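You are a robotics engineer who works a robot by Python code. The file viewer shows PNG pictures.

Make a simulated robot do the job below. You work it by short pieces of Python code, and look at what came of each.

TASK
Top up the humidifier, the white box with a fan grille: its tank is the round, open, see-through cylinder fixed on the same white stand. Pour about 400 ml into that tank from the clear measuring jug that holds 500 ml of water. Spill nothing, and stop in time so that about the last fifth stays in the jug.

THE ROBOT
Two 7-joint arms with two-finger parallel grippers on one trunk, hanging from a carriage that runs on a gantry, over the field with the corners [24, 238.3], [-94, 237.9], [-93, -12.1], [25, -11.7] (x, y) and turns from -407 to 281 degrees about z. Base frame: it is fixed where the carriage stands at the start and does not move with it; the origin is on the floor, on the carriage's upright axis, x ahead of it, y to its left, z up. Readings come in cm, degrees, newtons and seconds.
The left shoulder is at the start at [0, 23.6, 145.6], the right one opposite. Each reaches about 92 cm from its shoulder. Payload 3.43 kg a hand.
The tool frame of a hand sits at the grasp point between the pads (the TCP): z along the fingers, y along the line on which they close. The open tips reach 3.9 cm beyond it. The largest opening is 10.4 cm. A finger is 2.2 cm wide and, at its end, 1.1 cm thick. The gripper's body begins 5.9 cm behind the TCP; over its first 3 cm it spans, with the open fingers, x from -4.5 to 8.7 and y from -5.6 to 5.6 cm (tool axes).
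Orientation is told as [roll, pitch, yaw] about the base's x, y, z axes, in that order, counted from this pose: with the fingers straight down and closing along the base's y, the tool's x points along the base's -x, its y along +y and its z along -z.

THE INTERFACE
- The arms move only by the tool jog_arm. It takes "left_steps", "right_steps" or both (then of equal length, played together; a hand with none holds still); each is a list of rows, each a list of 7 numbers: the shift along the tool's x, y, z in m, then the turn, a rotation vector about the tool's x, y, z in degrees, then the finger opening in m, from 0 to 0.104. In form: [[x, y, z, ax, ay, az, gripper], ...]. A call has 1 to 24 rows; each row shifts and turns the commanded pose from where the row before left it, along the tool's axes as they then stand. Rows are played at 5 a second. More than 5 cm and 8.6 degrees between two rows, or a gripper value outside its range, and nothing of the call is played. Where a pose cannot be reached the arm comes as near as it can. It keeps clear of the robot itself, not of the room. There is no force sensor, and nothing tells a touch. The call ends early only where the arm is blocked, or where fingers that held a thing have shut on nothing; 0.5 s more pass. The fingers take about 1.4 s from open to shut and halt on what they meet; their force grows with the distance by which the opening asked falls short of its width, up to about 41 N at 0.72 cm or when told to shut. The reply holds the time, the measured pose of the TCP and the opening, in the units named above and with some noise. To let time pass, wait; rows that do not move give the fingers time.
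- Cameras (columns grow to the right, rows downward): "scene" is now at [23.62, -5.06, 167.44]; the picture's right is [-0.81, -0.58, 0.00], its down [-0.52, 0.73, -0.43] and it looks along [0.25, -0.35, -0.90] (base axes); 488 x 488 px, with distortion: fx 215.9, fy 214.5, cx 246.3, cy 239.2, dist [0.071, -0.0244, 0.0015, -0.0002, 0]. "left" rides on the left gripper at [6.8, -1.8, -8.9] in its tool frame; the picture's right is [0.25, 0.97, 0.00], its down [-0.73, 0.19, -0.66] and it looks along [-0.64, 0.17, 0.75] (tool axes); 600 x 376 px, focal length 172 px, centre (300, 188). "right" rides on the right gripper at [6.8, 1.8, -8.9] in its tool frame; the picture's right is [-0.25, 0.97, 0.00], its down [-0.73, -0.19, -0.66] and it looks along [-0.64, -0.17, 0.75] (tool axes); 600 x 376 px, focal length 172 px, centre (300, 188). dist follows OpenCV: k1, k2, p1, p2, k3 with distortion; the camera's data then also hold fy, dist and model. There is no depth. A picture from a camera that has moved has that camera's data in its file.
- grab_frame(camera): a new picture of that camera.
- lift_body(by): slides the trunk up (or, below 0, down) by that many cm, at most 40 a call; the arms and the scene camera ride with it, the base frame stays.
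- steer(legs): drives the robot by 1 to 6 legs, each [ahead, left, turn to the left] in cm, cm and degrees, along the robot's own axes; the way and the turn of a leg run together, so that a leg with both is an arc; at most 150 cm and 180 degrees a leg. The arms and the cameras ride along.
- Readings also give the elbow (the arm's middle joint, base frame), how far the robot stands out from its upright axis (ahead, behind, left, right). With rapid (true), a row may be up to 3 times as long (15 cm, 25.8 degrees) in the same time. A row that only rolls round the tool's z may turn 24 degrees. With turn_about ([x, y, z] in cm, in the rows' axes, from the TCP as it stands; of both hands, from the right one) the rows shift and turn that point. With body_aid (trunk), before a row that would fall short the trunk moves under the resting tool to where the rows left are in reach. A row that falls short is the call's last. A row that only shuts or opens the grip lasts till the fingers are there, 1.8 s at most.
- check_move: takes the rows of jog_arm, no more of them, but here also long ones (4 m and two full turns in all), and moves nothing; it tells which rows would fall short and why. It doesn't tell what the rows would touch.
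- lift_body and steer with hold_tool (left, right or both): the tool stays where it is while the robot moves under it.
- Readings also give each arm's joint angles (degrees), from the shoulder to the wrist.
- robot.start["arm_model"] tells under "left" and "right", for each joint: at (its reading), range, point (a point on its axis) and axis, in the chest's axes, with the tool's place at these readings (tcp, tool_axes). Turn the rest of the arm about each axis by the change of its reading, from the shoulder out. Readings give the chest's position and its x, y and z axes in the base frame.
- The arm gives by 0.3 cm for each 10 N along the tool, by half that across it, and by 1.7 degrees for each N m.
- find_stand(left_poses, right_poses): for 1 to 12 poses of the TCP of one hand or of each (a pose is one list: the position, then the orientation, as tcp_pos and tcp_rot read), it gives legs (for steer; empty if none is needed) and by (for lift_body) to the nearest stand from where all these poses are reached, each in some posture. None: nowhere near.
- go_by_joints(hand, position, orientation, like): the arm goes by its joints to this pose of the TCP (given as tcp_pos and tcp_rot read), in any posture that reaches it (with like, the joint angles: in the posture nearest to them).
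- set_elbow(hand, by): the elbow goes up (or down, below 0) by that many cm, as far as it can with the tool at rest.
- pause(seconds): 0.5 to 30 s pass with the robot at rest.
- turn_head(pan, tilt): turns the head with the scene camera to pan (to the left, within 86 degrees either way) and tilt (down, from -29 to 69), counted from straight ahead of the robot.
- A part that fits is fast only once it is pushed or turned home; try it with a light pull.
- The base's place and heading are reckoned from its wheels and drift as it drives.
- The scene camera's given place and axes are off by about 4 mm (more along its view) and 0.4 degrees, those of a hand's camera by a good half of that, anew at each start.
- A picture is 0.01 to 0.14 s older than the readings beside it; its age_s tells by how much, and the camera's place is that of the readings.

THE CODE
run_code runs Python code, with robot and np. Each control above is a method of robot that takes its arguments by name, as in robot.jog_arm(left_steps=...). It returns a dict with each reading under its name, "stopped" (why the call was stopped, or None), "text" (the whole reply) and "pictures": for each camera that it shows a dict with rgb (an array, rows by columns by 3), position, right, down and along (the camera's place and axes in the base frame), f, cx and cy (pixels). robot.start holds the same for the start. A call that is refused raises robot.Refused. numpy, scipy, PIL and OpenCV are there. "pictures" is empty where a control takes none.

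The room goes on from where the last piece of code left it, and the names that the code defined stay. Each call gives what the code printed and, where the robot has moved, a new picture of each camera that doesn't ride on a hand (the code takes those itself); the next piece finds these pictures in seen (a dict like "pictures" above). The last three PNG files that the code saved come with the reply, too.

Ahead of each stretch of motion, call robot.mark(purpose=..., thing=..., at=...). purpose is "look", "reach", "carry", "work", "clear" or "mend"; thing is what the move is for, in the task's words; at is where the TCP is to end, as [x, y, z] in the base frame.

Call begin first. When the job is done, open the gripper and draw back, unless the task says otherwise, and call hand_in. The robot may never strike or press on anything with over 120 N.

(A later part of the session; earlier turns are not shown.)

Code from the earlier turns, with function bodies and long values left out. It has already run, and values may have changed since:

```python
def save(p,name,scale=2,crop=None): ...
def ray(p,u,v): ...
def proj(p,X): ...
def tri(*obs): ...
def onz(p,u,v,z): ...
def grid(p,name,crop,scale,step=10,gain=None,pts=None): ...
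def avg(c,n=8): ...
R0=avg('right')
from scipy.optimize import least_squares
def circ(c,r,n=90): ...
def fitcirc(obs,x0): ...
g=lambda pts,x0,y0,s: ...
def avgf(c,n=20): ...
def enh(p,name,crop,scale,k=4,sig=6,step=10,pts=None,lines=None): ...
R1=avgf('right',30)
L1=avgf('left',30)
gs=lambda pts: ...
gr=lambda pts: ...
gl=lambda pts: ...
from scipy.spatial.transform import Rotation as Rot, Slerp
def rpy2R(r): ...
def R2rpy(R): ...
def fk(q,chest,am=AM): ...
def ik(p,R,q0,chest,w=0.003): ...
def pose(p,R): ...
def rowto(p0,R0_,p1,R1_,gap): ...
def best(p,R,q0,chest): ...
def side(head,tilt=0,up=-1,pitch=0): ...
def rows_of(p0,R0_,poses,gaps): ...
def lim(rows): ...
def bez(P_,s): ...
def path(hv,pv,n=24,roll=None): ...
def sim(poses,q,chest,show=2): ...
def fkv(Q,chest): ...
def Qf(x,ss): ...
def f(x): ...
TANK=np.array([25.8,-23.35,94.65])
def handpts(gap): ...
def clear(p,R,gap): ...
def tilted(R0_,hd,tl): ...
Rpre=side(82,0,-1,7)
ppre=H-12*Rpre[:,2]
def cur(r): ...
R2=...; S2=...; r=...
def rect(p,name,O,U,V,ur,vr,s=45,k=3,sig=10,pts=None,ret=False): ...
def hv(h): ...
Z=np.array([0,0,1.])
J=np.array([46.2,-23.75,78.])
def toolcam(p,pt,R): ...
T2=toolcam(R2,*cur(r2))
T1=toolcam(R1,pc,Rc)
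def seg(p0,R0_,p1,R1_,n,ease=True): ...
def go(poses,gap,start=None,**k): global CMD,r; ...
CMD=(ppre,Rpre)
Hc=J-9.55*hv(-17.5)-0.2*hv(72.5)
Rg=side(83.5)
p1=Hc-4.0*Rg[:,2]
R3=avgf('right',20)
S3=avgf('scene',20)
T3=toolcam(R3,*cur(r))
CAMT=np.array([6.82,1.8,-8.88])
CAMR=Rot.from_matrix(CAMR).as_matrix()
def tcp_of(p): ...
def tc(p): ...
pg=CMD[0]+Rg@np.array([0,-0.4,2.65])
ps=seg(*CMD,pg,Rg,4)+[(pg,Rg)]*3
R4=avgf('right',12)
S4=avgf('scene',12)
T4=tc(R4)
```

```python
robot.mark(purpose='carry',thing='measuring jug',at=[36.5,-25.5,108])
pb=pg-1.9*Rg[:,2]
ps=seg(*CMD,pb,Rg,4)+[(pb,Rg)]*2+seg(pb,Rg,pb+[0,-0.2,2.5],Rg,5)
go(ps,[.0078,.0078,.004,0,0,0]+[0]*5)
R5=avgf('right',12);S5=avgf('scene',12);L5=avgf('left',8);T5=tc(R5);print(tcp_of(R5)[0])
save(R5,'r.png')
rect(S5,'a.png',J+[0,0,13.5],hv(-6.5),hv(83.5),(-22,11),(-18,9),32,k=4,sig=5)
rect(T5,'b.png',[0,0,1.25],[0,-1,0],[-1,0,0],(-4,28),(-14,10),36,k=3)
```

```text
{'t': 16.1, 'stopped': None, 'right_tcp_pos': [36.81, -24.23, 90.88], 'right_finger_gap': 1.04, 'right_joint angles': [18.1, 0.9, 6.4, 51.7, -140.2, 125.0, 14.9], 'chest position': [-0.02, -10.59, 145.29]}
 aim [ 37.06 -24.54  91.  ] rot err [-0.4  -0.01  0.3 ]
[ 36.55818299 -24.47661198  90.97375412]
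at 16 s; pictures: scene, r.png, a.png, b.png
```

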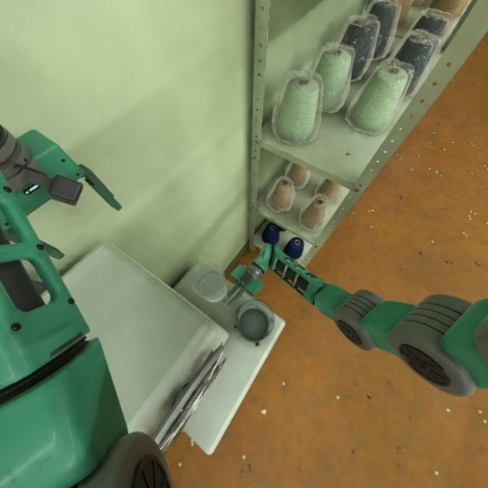

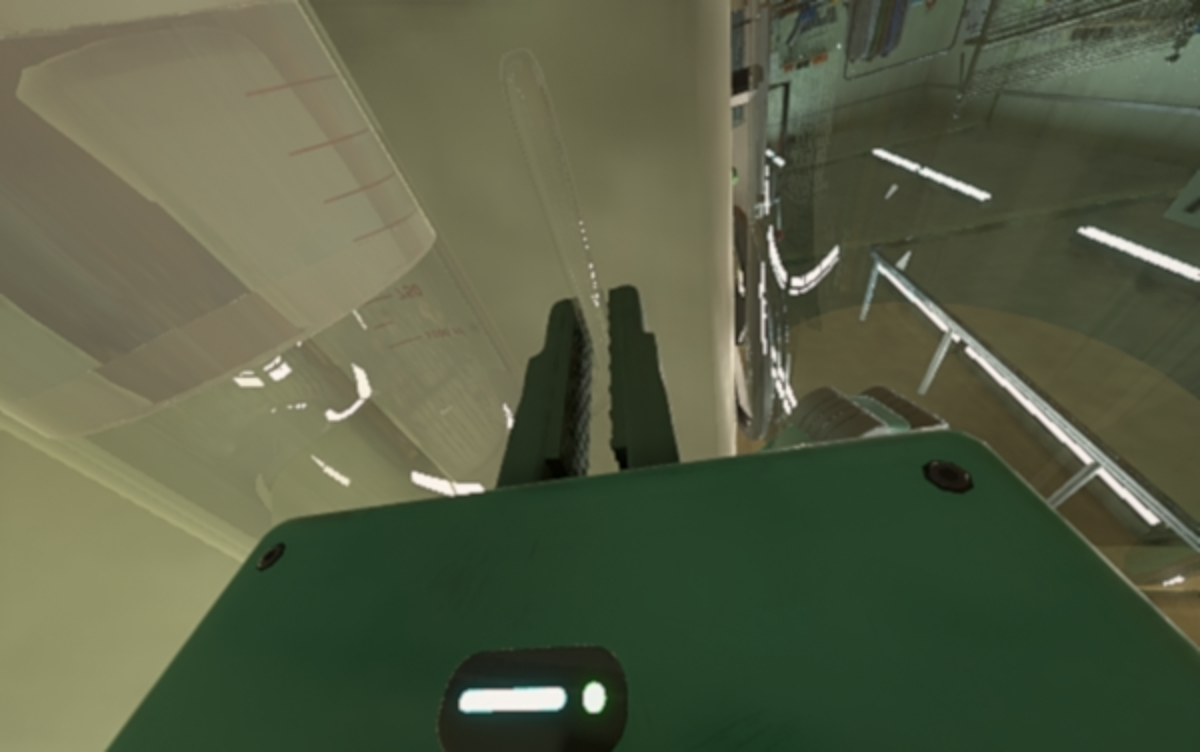

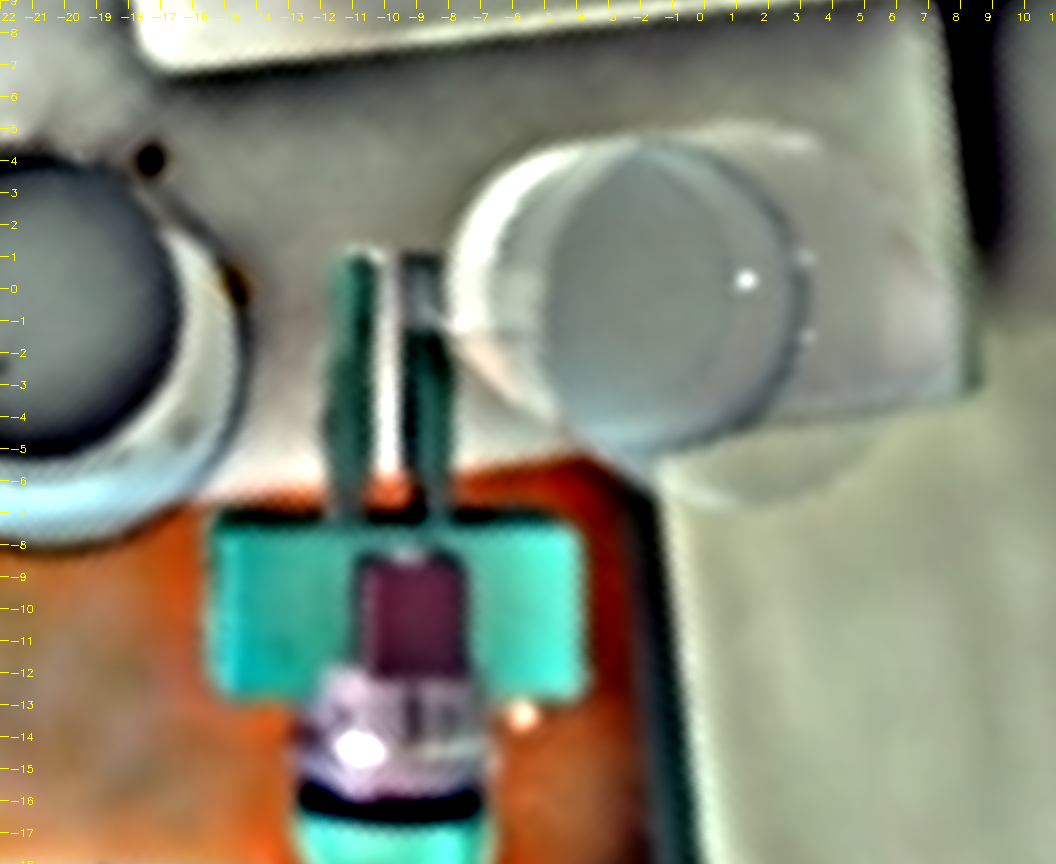

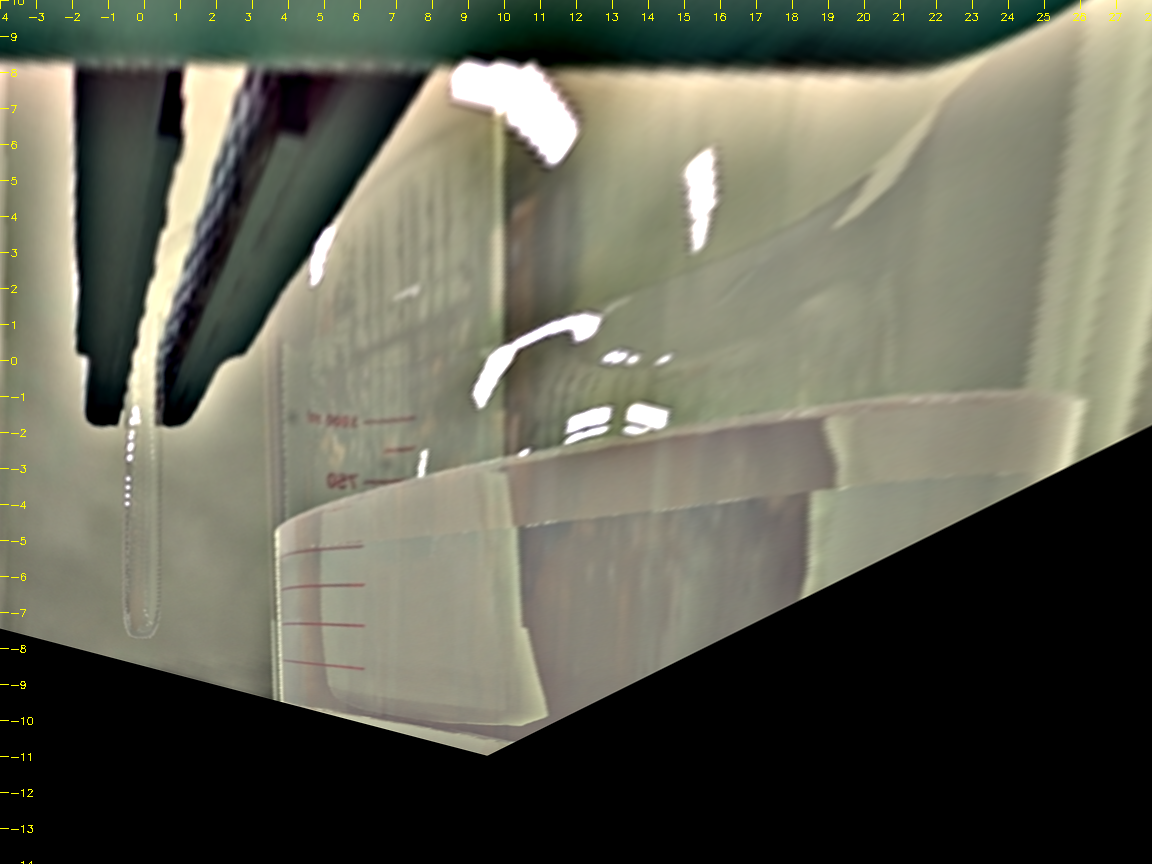

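```python
d=J-R2['position'];d[2]=0;d/=np.linalg.norm(d);Uq=np.cross(d,Z)
g3=rect(R2,'a.png',J,Uq,Z,(-9,9),(-3,19),55,k=4)
print(np.linalg.norm((J-R2['position'])[:2]),R2['position'])
rect(L1,'b.png',J+[0,0,14.2],hv(-17.5),hv(72.5),(-5,10),(-8,8),55,k=5,sig=5)
rect(L5,'c.png',J+[0,0,16.4],hv(-6.5),hv(83.5),(-5,10),(-8,8),55,k=5,sig=5)
```

```text
22.66601200034978 [ 32.36 -41.7   82.68]
at 16 s; pictures: a.png, b.png, c.png
```

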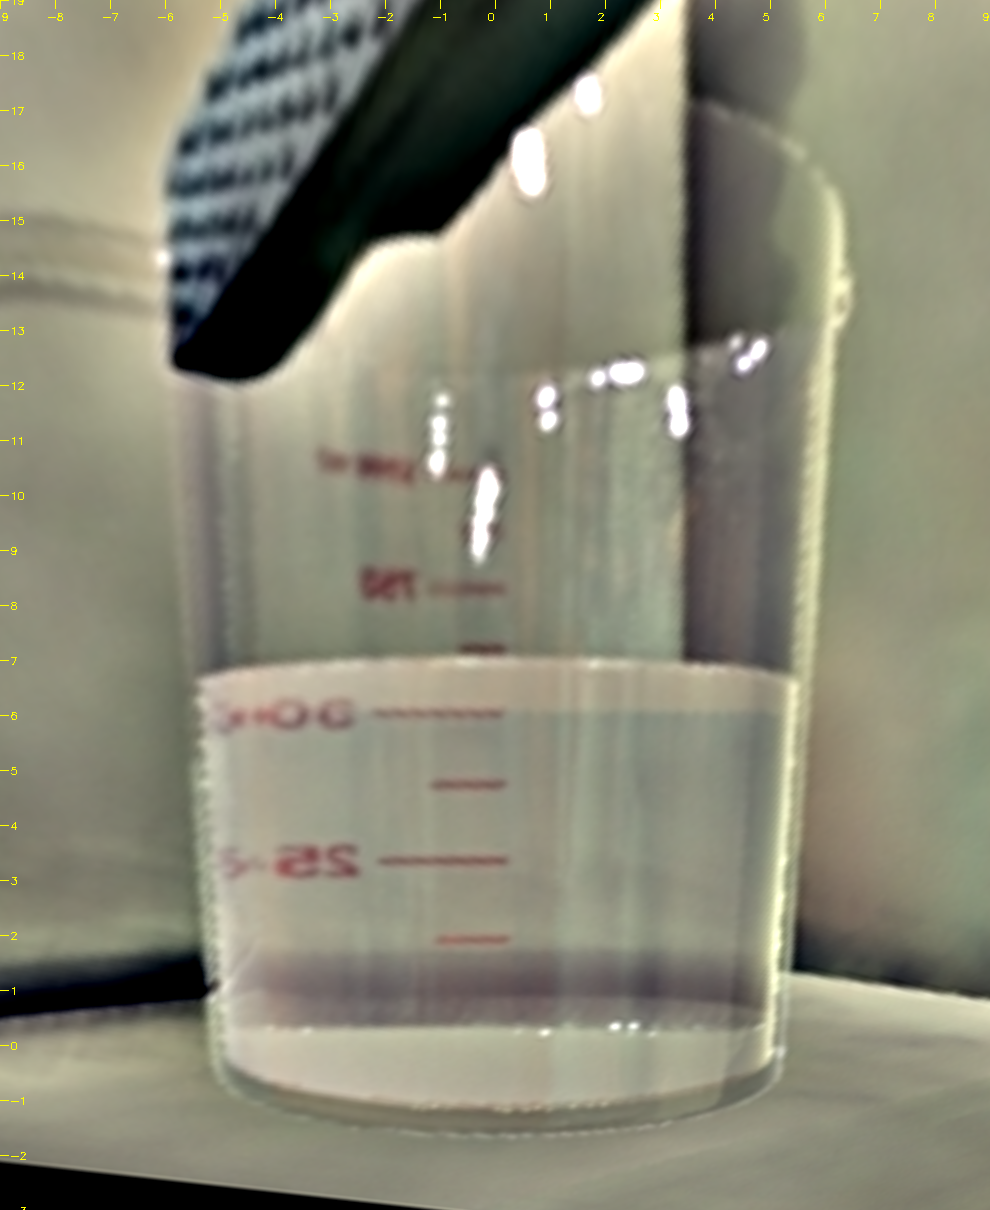

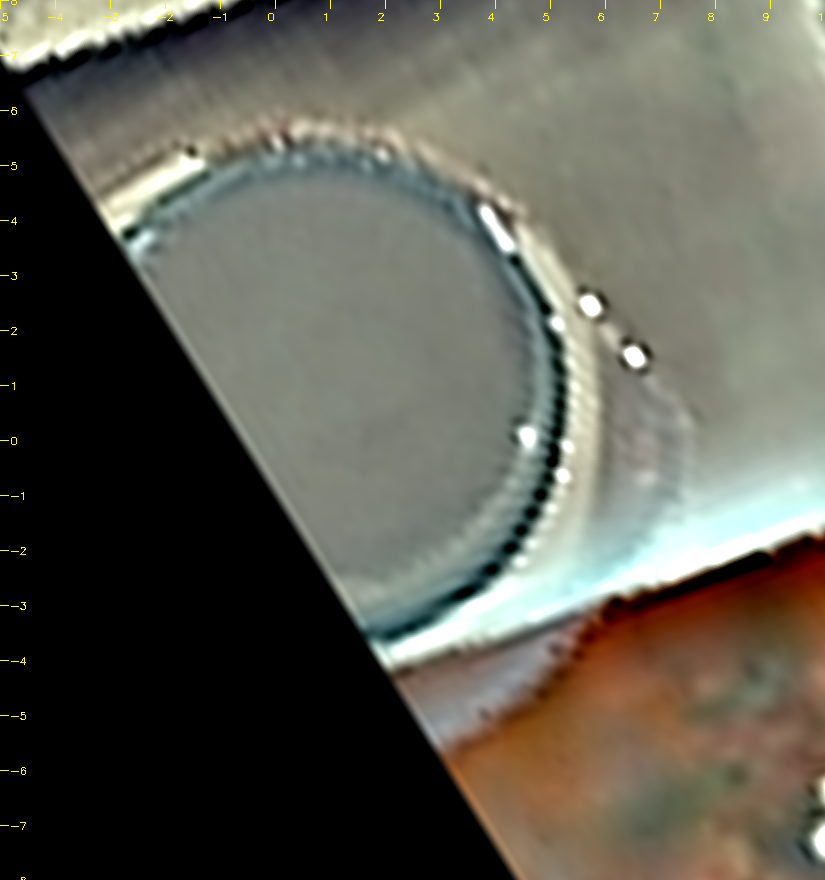

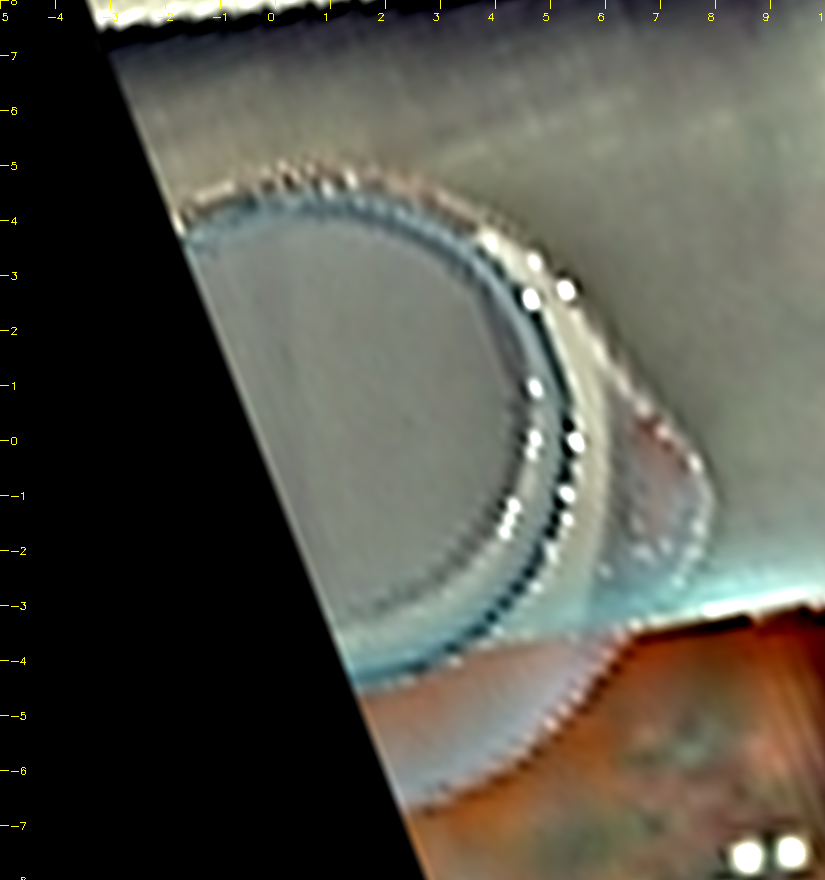

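```python
r0_,r1_,HH=4.80,5.77,13.9
zz=(np.arange(400)+.5)/400*HH;rr=r0_+(r1_-r0_)*zz/HH
def vol(th,lu,lz):
    # water under the level plane through jug point (lu,lz), jug tilted th toward +u
    a=np.clip((lu-(lz-zz)/np.tan(np.radians(th)))/rr,-1,1)
    return float((rr**2*(np.arccos(a)-a*np.sqrt(1-a*a))).sum()*HH/400)
for th in range(44,82,2): print(th,round(vol(th,7.5,HH)),round(vol(th,5.77,HH)))
ptop=np.array([36.9,-24.6,108.3])
go(seg(*CMD,ptop,Rg,10),0)
if r['stopped'] is None:
    robot.mark(purpose='carry',thing='measuring jug',at=[10.7,-24.5,108.2])
    r=robot.steer(legs=[[-26,0,0]]);print(r['text'])
R6=avgf('right',12);S6=avgf('scene',12);L6=avgf('left',12);T6=tc(R6);print(tcp_of(R6))
save(R6,'r.png');save(L6,'l.png')
rect(S6,'a.png',TANK,hv(0),hv(90),(-22,16),(-18,14),28,k=3,sig=5,pts=circ(TANK,6.03))
```

```text
44 545 695
46 502 660
48 456 624
50 408 585
52 360 544
54 314 500
56 270 455
58 229 411
60 190 367
62 155 326
64 123 286
66 94 248
68 68 211
70 46 177
72 28 145
74 14 115
76 5 88
78 0 63
80 0 41
{'t': 18.6, 'stopped': None, 'right_tcp_pos': [36.76, -24.63, 108.21], 'right_finger_gap': 1.04, 'right_joint angles': [18.5, -19.8, 22.5, 84.0, -136.8, 128.5, 40.9], 'chest position': [-0.04, -10.59, 145.29]}
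 aim [ 36.9 -24.6 108.3] rot err [-0.2   0.01  0.3 ]
t: 20.7
left_tcp_pos: [30.82, -15.44, 137.0]
left_tcp_rot: [-0.1, 0.1, -0.3]
left_finger_gap: 10.39
left_joint angles: [-26.3, 57.7, 45.8, 14.7, 105.7, 164.0, 132.1]
left_elbow: [-0.28, 0.23, 144.02]
right_tcp_pos: [10.64, -24.52, 108.18]
right_tcp_rot: [90.8, -89.7, -7.2]
right_finger_gap: 1.04
right_joint angles: [18.4, -19.7, 22.5, 83.9, -136.7, 128.3, 41.0]
right_elbow: [-26.9, -33.7, 114.12]
trunk travel left (down, up): [-46.6, 17.4]
robot x, y, heading: [-25.97, -10.67, -0.3]
stands out: [63.2, 13.2, 33.1, 41.0]
chest position: [-26.06, -10.57, 145.27]
chest axes: [[1.0, -0.005, -0.0005], [0.005, 1.0, 0.0001], [0.0005, -0.0001, 1.0]]
head pan, tilt: [-54.4, 64.3]
(array([ 10.54927401, -24.60064437, 108.16888918]), array([[-5.01989113e-03, -9.94055993e-01,  1.08754230e-01],
       [ 3.25039367e-04,  1.08753973e-01,  9.94068643e-01],
       [-9.99987347e-01,  5.02546578e-03, -2.22825772e-04]]))
at 21 s; pictures: scene, r.png, l.png, a.png
```

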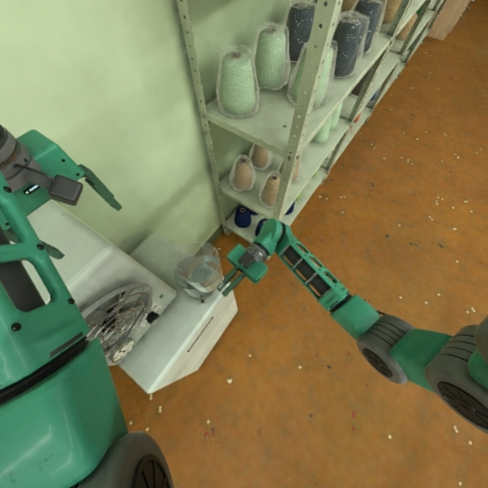

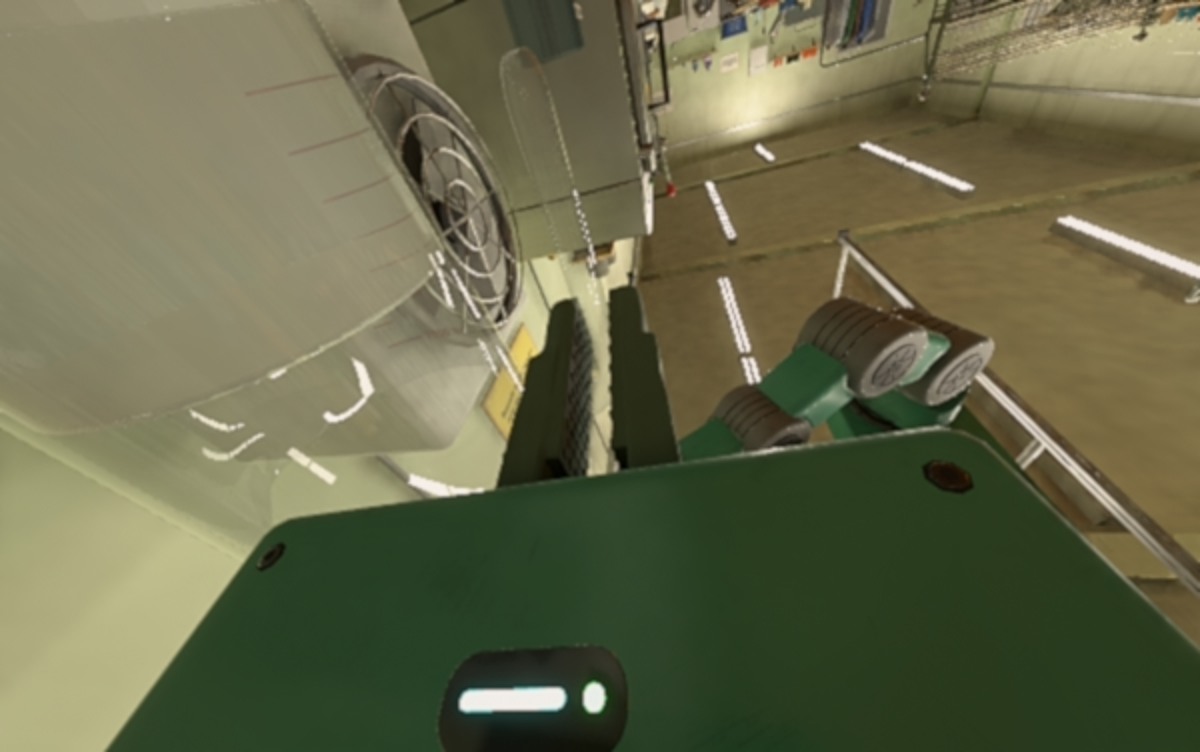

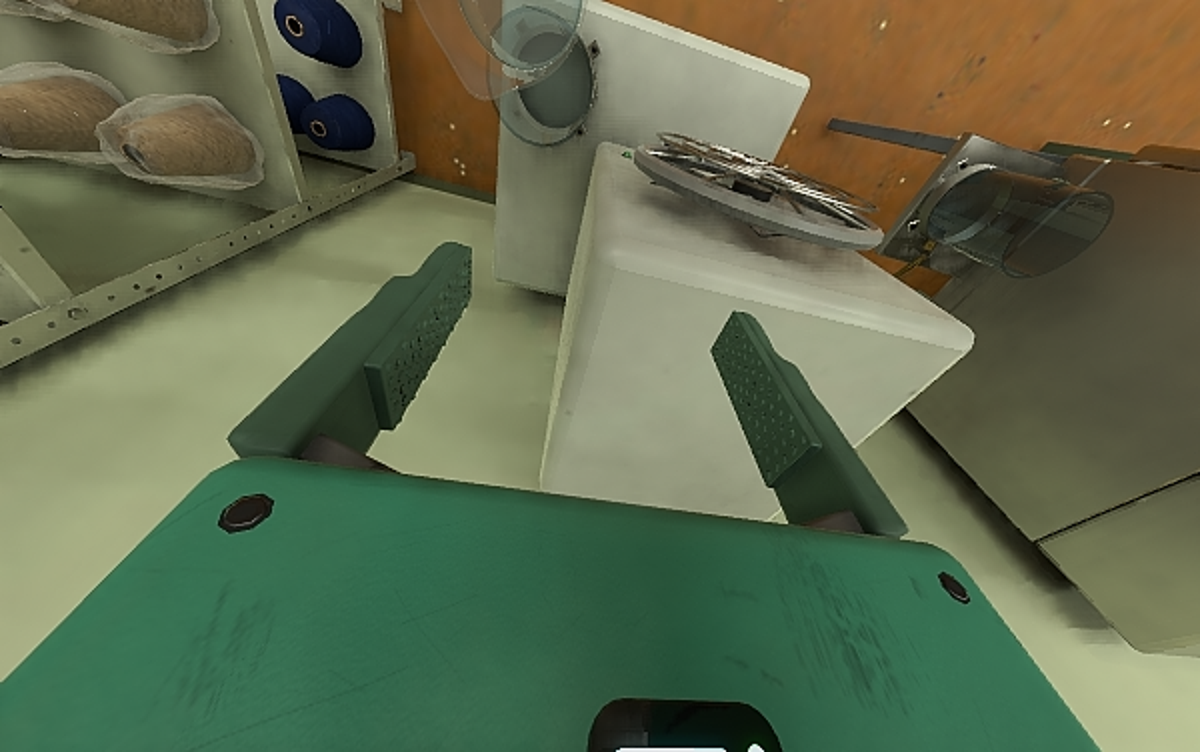

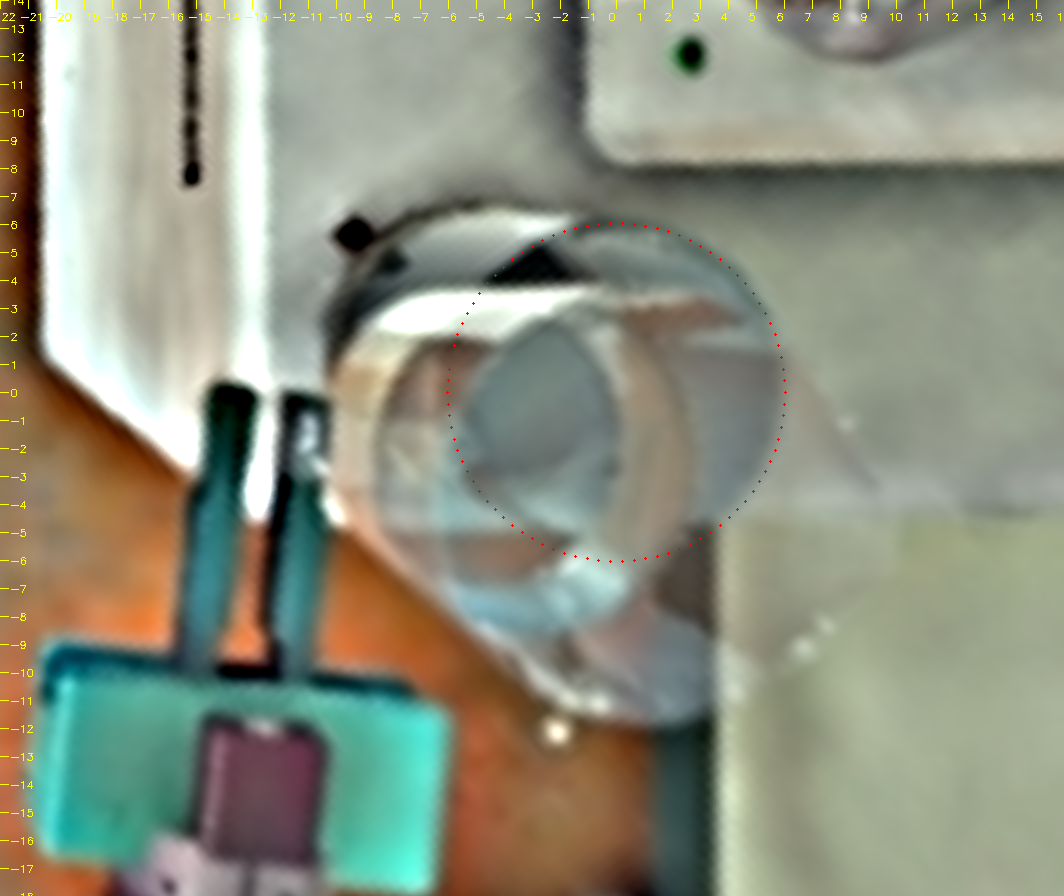

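```python
def unrect(p,O,U,V,ur,vr,s): return lambda P_:[tuple(proj(p,np.array(O)+(ur[0]+a_/s)*np.array(U)+(vr[1]-b_/s)*np.array(V))[0]) for a_,b_ in P_]
g5=unrect(T5,[0,0,1.25],[0,-1,0],[-1,0,0],(-4,28),(-14,10),36)
RJ0=np.array([[0,-1,0],[0,0,1],[-1,0,0.]]).T   # jug u,w,z in tool axes
def jpose(x): return x[:3],RJ0@Rot.from_rotvec(np.radians(x[3:6])).as_matrix()   # origin: centre of inner bottom
rin=lambda z:r0_+(r1_-r0_)*z/HH
def jray(T,uv,x):
    o,d=ray(T,*uv);t,R=jpose(x);return R.T@(o-t),R.T@d
tt=np.linspace(3,35,3201)
def sil(o,d):
    X=o+tt[:,None]*d;return (np.hypot(X[:,0],X[:,1])-rin(X[:,2])).min()
def dcurve(o,d,C):
    v=C-o;return np.linalg.norm(np.cross(v,d),axis=1).min()
# handle in jug frame from the pictures with the jug at rest
g4=unrect(T4,[0,0,1.25],[0,-1,0],[-1,0,0],(-8,18),(-13,8),42)
def onplane(p,uv,O,N):
    o,d=ray(p,*uv);return o+d*((O-o)@N)/(d@N)
RW=np.stack([hv(-17.5),hv(72.5),Z],1);JO=J+[0,0,.15]-0.15*hv(72.5)
for uv in g4([(336,430),(340,640),(341,661)]): print('handle',(RW.T@(onplane(R4,uv,JO,hv(72.5))-JO)).round(2))
for uv in g4([(510,515),(523,730)]):
    o,d=ray(R4,*uv);print('sil',sil(RW.T@(o-JO),RW.T@d))
ang=np.linspace(0,2*np.pi,1441)
def wline(n,c):
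    # water line on the wall for plane n.X=c (jug frame)
    k=(r1_-r0_)/HH;a=n[0]*np.cos(ang)+n[1]*np.sin(ang);z=(c-r0_*a)/(n[2]+k*a);ok=(z>=0)&(z<=HH)
    C=np.stack([rin(z)*np.cos(ang),rin(z)*np.sin(ang),z],1)[ok]
    w=np.linspace(-r0_,r0_,400);u=(c-n[1]*w)/n[0];B=np.stack([u,w,0*w],1)[np.hypot(u,w)<=r0_]
    return np.r_[C,B]
up5=tcp_of(R5)[1].T@Z
def fj(x):
    t,R=jpose(x);n=R.T@up5;W=wline(n,n[2]*6.3);res=[]
    res+=[sil(*jray(T5,uv,x)) for uv in g5([(275,535),(279,690),(1085,400),(1077,458)])]
    res+=[dcurve(*jray(T5,uv,x),W) for uv in g5([(300,518),(400,487),(500,463),(600,444),(700,430),(800,417),(900,403),(1000,393),(1060,396)])]
    res+=[dcurve(*jray(T5,uv,x),circ([0,0,HH],5.85,1440))*.5 for uv in g5([(520,345),(600,315),(700,272)])]
    res+=[(t+R@[-9.5,0,10.3])[2]-1.15,((t+R@[-9.55,0,10.3])[1])*.5,((t+R@[0,0,10.3])[2]-0.7)*.5,x[3]*.05]
    return res
s=least_squares(fj,[10.4,-9.3,.8,0,1.5,-3],diff_step=1e-3,x_scale=[1,1,1,5,5,5]);XJ=s.x;print(XJ.round(2),np.round(s.fun,2))
def jugpts(x,extra=None):
    t,R=jpose(x);C=np.r_[circ([0,0,0],r0_),circ([0,0,HH],5.85),[[7.5,0,HH]],[[-9.45,0,z] for z in np.linspace(2.5,11,10)]]
    if extra is not None: C=np.r_[C,extra]
    return C@R.T+t
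t,R=jpose(XJ);n=R.T@up5
dv=np.array([0,-11,9.7]);dv/=np.linalg.norm(dv);UV=np.cross(dv,[-1,0,0]);OV=np.array([0,-9.4,.8])
rect(T6,'a.png',OV,UV,[-1,0,0],(-12,10),(-12,10),45,k=3,pts=jugpts(XJ,wline(n,n[2]*6.3)[::16]))
p6,Rr6=tcp_of(R6);W=np.r_[jugpts(XJ,wline(n,n[2]*6.3)[::16])@Rr6.T+p6,circ(TANK,6.03)]
enh(L6,'l.png',(195,0,315,85),9,k=3,pts=W)
enh(S6,'s.png',(160,230,250,315),11,k=3,pts=W)
```

```text
handle [-9.34 -0.    8.11]
handle [-9.21 -0.    3.01]
handle [-9.18 -0.    2.5 ]
sil -0.09496955130465246
sil -0.02590910414532477
[10.66 -8.81  0.58 -1.04  4.53 -2.35] [ 0.04 -0.04 -0.05 -0.03  0.08  0.05  0.01  0.01  0.01  0.01  0.04  0.08
  0.05  0.01  0.01  0.06 -0.   -0.06  0.03 -0.05]
at 21 s; pictures: a.png, l.png, s.png
```

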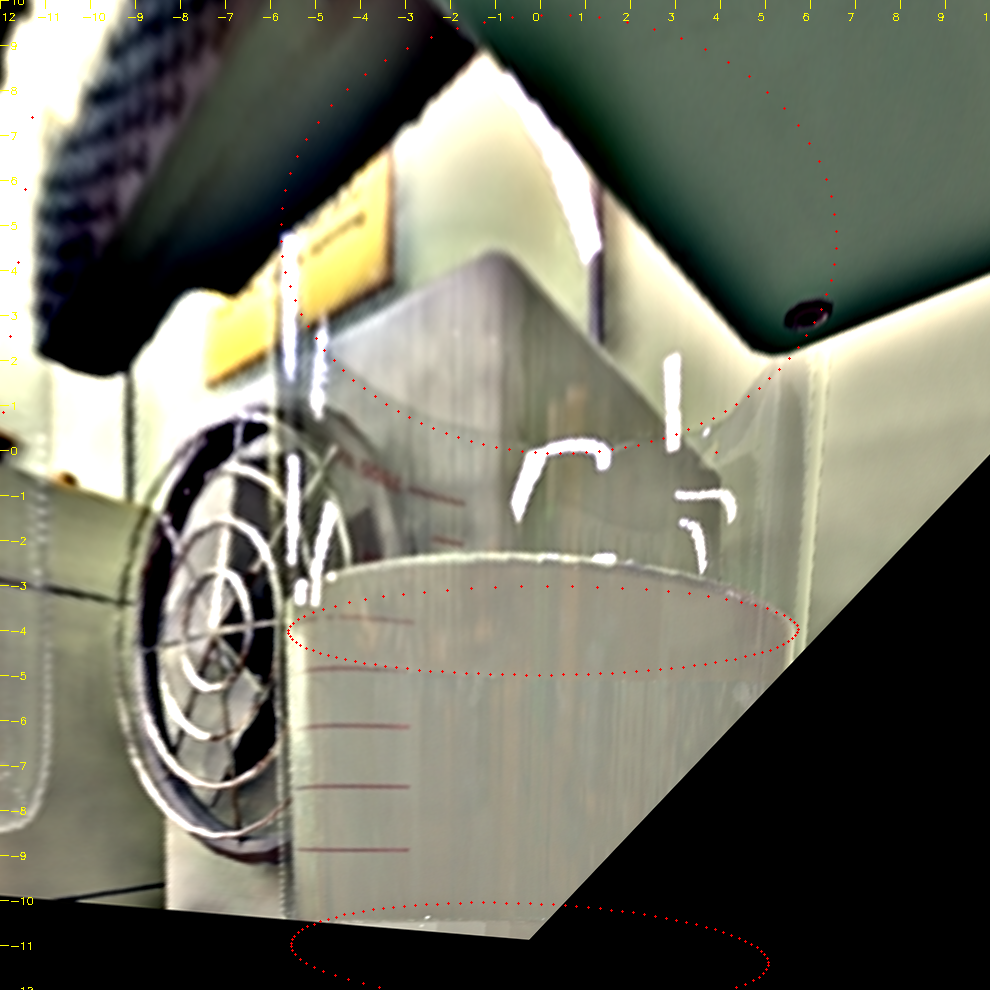

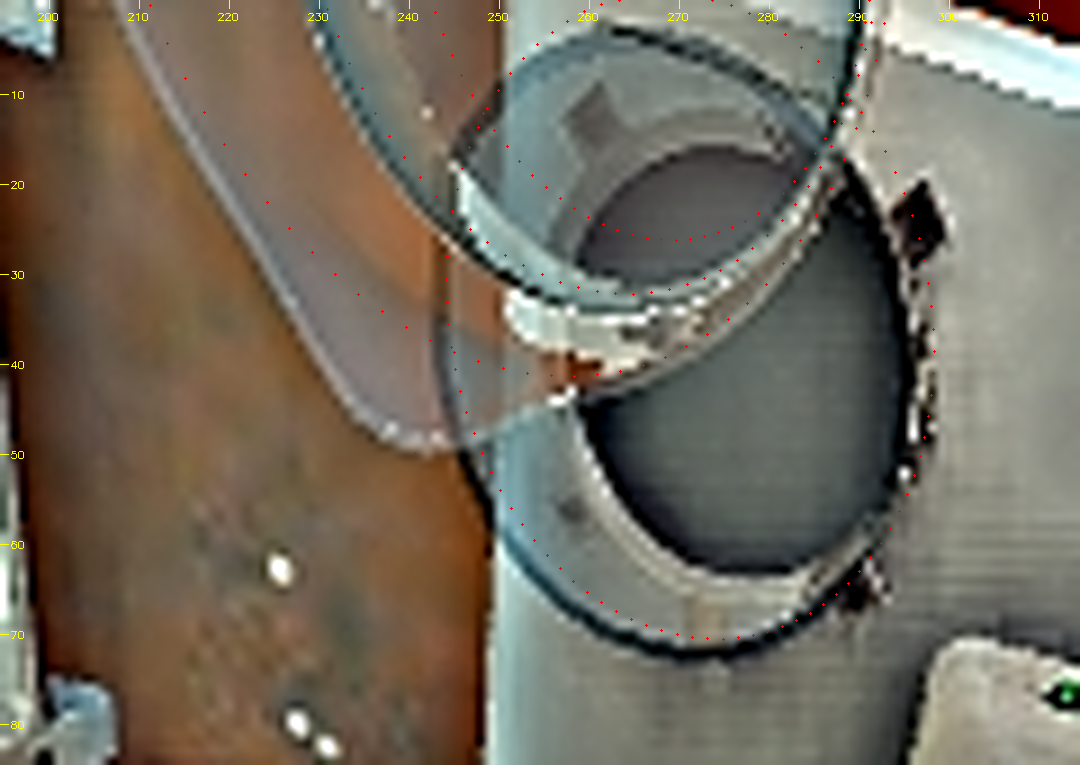

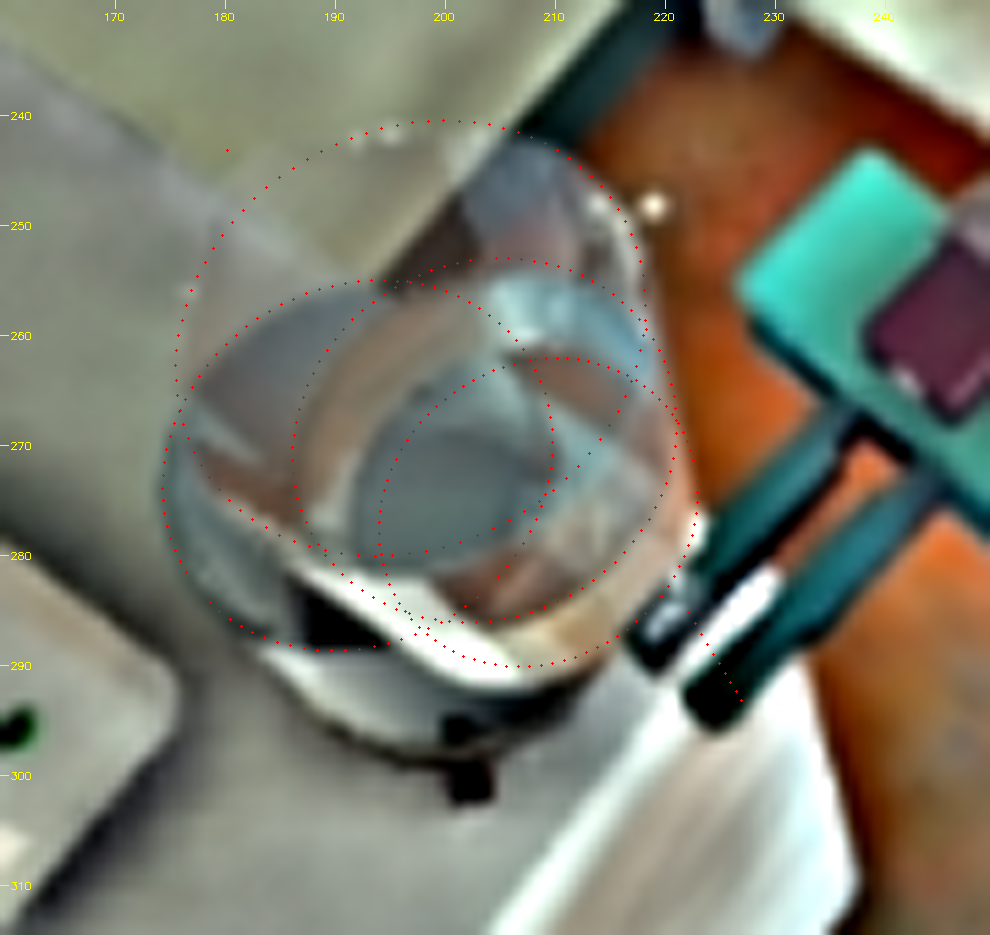

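```python
ga=rect(T6,'a.png',OV,UV,[-1,0,0],(-13,8),(-11,5),56,k=3)
gb=rect(T5,'b.png',OV,UV,[-1,0,0],(-13,8),(-11,5),56,k=5)
gc=rect(T4,'c.png',OV,UV,[-1,0,0],(-13,8),(-11,5),56,k=5)
```

```text
at 21 s; pictures: a.png, b.png, c.png
```

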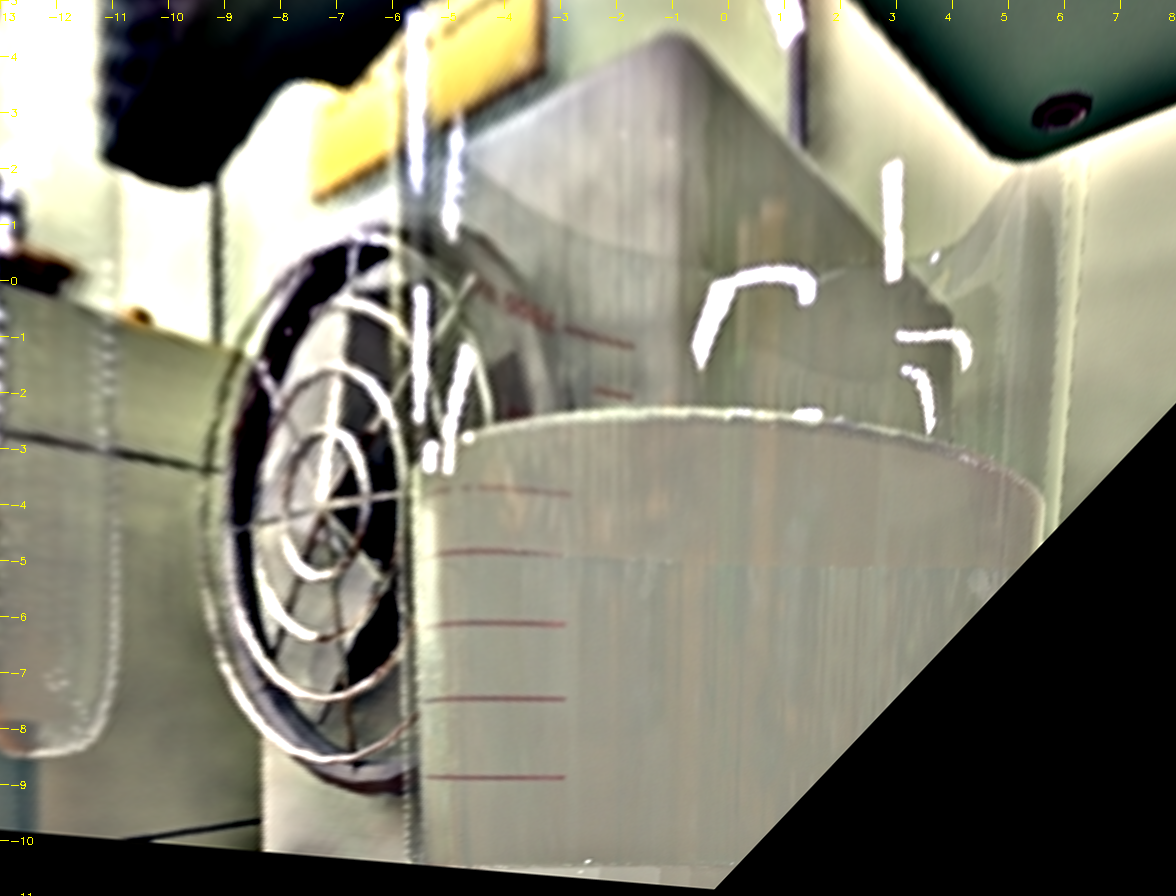

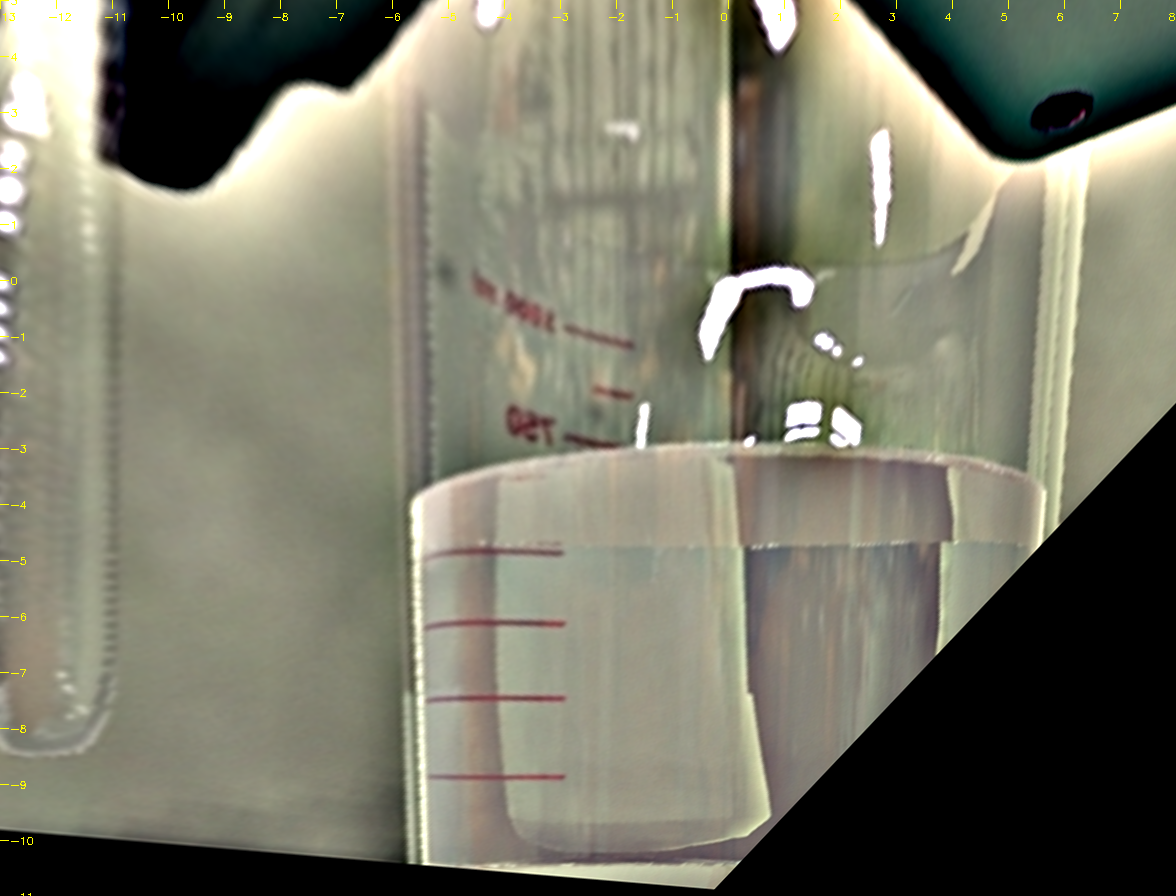

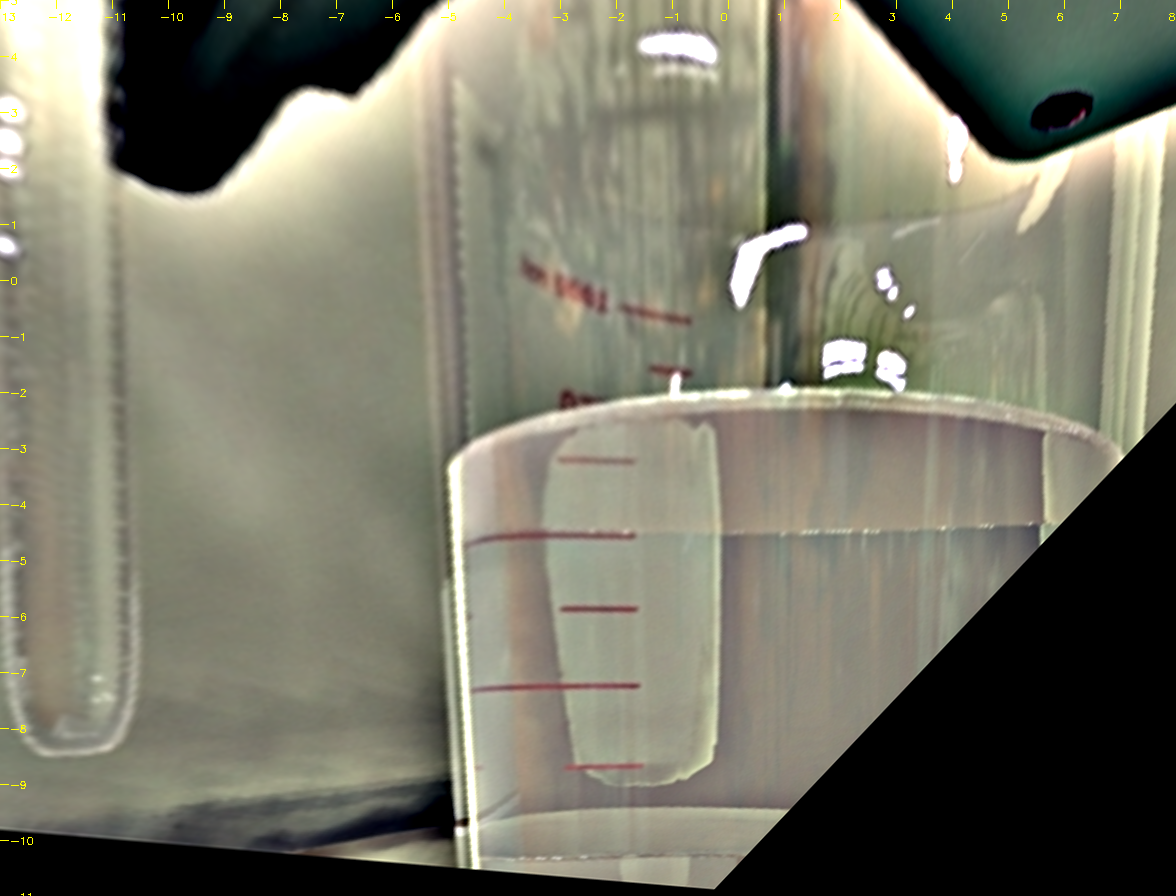

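```python
obs4=dict(T=T4,sil=gc([(414,100),(432,400),(443,600),(458,860),(1163,130),(1146,430)]),mk=gc([(692,321),(620,308)]),he=gc([(124,250),(142,620)]),hb=gc([(85,755)]),rim=gc([(700,232),(900,222)]))
obs5=dict(T=T5,sil=gb([(386,100),(393,400),(402,700),(405,860),(1089,160),(1059,520)]),mk=gb([(633,346),(565,327)]),he=gb([(122,250),(118,620)]),hb=gb([(45,755)]),rim=gb([(490,180),(560,232),(660,264),(860,268)]))
def feats(ob,x,m):
    T=ob['T'];res=[sil(*jray(T,uv,x))-m[0] for uv in ob['sil']]
    for uv,a in zip(ob['mk'],m[1:3]):
        o,d=jray(T,uv,x);X=np.array([(rin(m[3])+.2)*np.cos(a),(rin(m[3])+.2)*np.sin(a),m[3]]);res+=list(np.cross(X-o,d))
    for uv,uu in zip(ob['he'],m[4:6]):
        o,d=jray(T,uv,x);res.append((o-d*(o[1]+.6)/d[1])[0]-uu)
    o,d=jray(T,ob['hb'][0],x);res.append((o-d*o[1]/d[1])[2]-m[6])
    for uv in ob['rim']:
        o,d=jray(T,uv,x);X=o+d*(m[7]-o[2])/d[2];res.append((np.hypot(*X[:2])-5.87)*.3)
    return res
p4,Rr4=tcp_of(R4);x4=np.r_[Rr4.T@(JO-p4),Rot.from_matrix(RJ0.T@Rr4.T@RW).as_rotvec(degrees=True)];print(x4.round(2))
def fall(v):
    a,b,m=v[:6],v[6:12],v[12:]
    ga_=lambda x:jpose(x)[0]+jpose(x)[1]@[-9.4,0,10.3]
    return np.r_[feats(obs4,a,m),feats(obs5,b,m),(a-x4)*[.1,.1,.1,.1,.1,.02],(ga_(a)-ga_(b))*.2,(m[0]-.22)*.5,(m[7]-HH)*.2]
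s=least_squares(fall,np.r_[x4,XJ,.22,1.0,1.3,11.6,-9,-8.8,2.5,HH]);print(s.x[:6].round(2),s.x[6:12].round(2),s.x[12:].round(2),np.abs(s.fun).max().round(2),np.std(s.fun).round(3))
XJ4=s.x[:6];XJ=s.x[6:12];MM=s.x[12:]
tJ,RJ=jpose(XJ);LIP=tJ+RJ@[7.5,0,HH];print('lip tool',LIP,'world',Rr6@LIP+p6,'left cam',onz(L6,241.5,49,(Rr6@LIP+p6)[2]))
print('tank in left cam',fitcirc([(L6,g([(435,350),(460,470),(530,575),(620,640),(710,658),(810,620),(890,520),(928,400),(915,290)],195,0,9)),(S6,g([(200,385),(260,320),(165,480),(185,560),(240,625),(330,650)],160,230,11))],[25,-23,94,6]))
```

```text
[ 10.32  -9.15  -0.32  -0.16   0.44 -10.83]
[ 10.42  -9.26  -0.36  -0.23   0.87 -10.86] [10.72 -8.99  0.81  0.11  3.02 -3.23] [ 0.23  1.21  1.51 11.72 -9.01 -8.83  2.52 13.88] 0.07 0.023
lip tool [ -2.76347588 -17.2033898    0.34502984] world [ 27.70180255 -26.12949625 110.84579816] left cam [ 27.72 -25.83 110.85]
tank in left cam (array([ 26.27, -23.88,  92.79,   6.39]), array([-0.08,  0.13,  0.06,  0.01, -0.01, -0.11, -0.1 ,  0.12, -0.05,
       -0.07, -0.11,  0.15,  0.05,  0.09, -0.08]))
at 21 s; pictures: none, as the robot has not moved
```

```python
HD=-9.6
surf=np.concatenate([circ([0,0,z],rin(z)+.25,72) for z in np.linspace(-.35,HH,40)]+[circ([0,0,-.35],q_,36) for q_ in (1,2,3,4)]+[[[5.8+(z-11)*.62,0,z] for z in np.linspace(11,HH,8)]])
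RIM=circ(TANK,5.9,180)
def jw(th): return Rot.from_euler('ZY',[HD,th],degrees=True).as_matrix()
from scipy.spatial import cKDTree
KD=cKDTree(RIM)
def jclear(th,lip): return KD.query((surf-[7.5,0,HH])@jw(th).T+lip)[0].min()
def lipxy(th):
    s=min(1,max(0,(th-3)/37));s=s*(2-s)
    return np.array([27.7,-26.13])*(1-s)+np.array([24.6,-23.25])*s
def lipz(th,c=1.4):
    z=114.
    while jclear(th,np.r_[lipxy(th),z])>c and z>96.3: z-=.05
    return z
THS=np.arange(3,84,4.);LZ=np.array([lipz(t) for t in THS]);print(dict(zip(THS,LZ.round(1))))
def ppose(th):
    z=np.interp(th,THS,LZ)+(110.85-LZ[0])*max(0,1-(th-3)/40)
    R=jw(th)@RJ.T;return np.r_[lipxy(th),z]-R@LIP,R
for th in (3,10,20,30,40,45,55,65,75):
    p,R=ppose(th);print(th,p.round(1),clear(p,R,1).round(1))
CMD=(p6,Rr6)
print(robot.check_move(right_steps=rows_of(*CMD,[ppose(t) for t in np.linspace(6,80,20)],0))['text'])
s_=np.arange(1,17)/16;ths=3.3+(44-3.3)*((1-np.cos(np.pi*s_))/2*.7+.3*s_)
robot.mark(purpose='work',thing='measuring jug, pour into the tank',at=[float(v) for v in ppose(68)[0].round(1)])
go([ppose(t) for t in ths],0)
def look(n=10,vols=None):
    global RN,SN,LN,TN
    RN=avgf('right',n);SN=avgf('scene',n);LN=avgf('left',n);TN=tc(RN);p,R=tcp_of(RN)
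    t,Rj=jpose(XJ);th=np.degrees(np.arccos((R@Rj)[2,2]));print('tilt',th.round(2),'lip',(R@LIP+p).round(2))
    rect(TN,'a.png',OV,UV,[-1,0,0],(-13,14),(-11,5),44,k=3,pts=jugpts(XJ))
    enh(LN,'l.png',(205,0,325,85),8,k=2,pts=[R@LIP+p])
    rect(SN,'s.png',TANK+[0,0,3],hv(0),hv(90),(-22,12),(-14,12),28,k=2,sig=5,pts=[R@LIP+p])
    return RN,SN,LN
V7=look()
```

```text
{np.float64(3.0): np.float64(110.1), np.float64(7.0): np.float64(109.8), np.float64(11.0): np.float64(109.5), np.float64(15.0): np.float64(109.2), np.float64(19.0): np.float64(108.1), np.float64(23.0): np.float64(105.1), np.float64(27.0): np.float64(103.0), np.float64(31.0): np.float64(101.5), np.float64(35.0): np.float64(100.4), np.float64(39.0): np.float64(99.6), np.float64(43.0): np.float64(98.9), np.float64(47.0): np.float64(98.4), np.float64(51.0): np.float64(97.8), np.float64(55.0): np.float64(97.4), np.float64(59.0): np.float64(97.0), np.float64(63.0): np.float64(96.5), np.float64(67.0): np.float64(96.3), np.float64(71.0): np.float64(96.3), np.float64(75.0): np.float64(96.3), np.float64(79.0): np.float64(96.3), np.float64(83.0): np.float64(96.3)}
3 [ 10.6 -24.6 108.1] [12.6 21.7 19.2 23.6]
10 [  9.3 -23.5 109.5] [14.2 23.8 20.1 24.9]
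20 [  8.3 -22.5 110.1] [14.4 25.6 20.7 26.2]
30 [  8.3 -22.  107.5] [12.1 24.3 20.6 26.7]
40 [  9.2 -22.  107.6] [11.7 24.4 19.6 26.5]
45 [ 10.  -22.1 108. ] [11.6 24.6 18.9 26.2]
55 [ 11.8 -22.4 109.2] [11.6 25.1 17.2 25.5]
65 [ 14.  -22.8 110.2] [11.6 25.8 15.2 24.8]
75 [ 16.6 -23.2 111.7] [12.1 27.1 13.  24.2]
every row is in reach
{'t': 24.5, 'stopped': None, 'right_tcp_pos': [9.84, -22.21, 107.9], 'right_finger_gap': 0.98, 'right_joint angles': [15.1, -24.3, 26.1, 82.7, -130.6, 121.7, 83.8], 'chest position': [-26.09, -10.57, 145.27]}
 aim [  9.82 -22.08 107.93] rot err [ 0.23 -0.01 -0.18]
tilt 44.06 lip [ 24.71 -23.42  98.64]
at 25 s; pictures: scene, a.png, l.png, s.png
```

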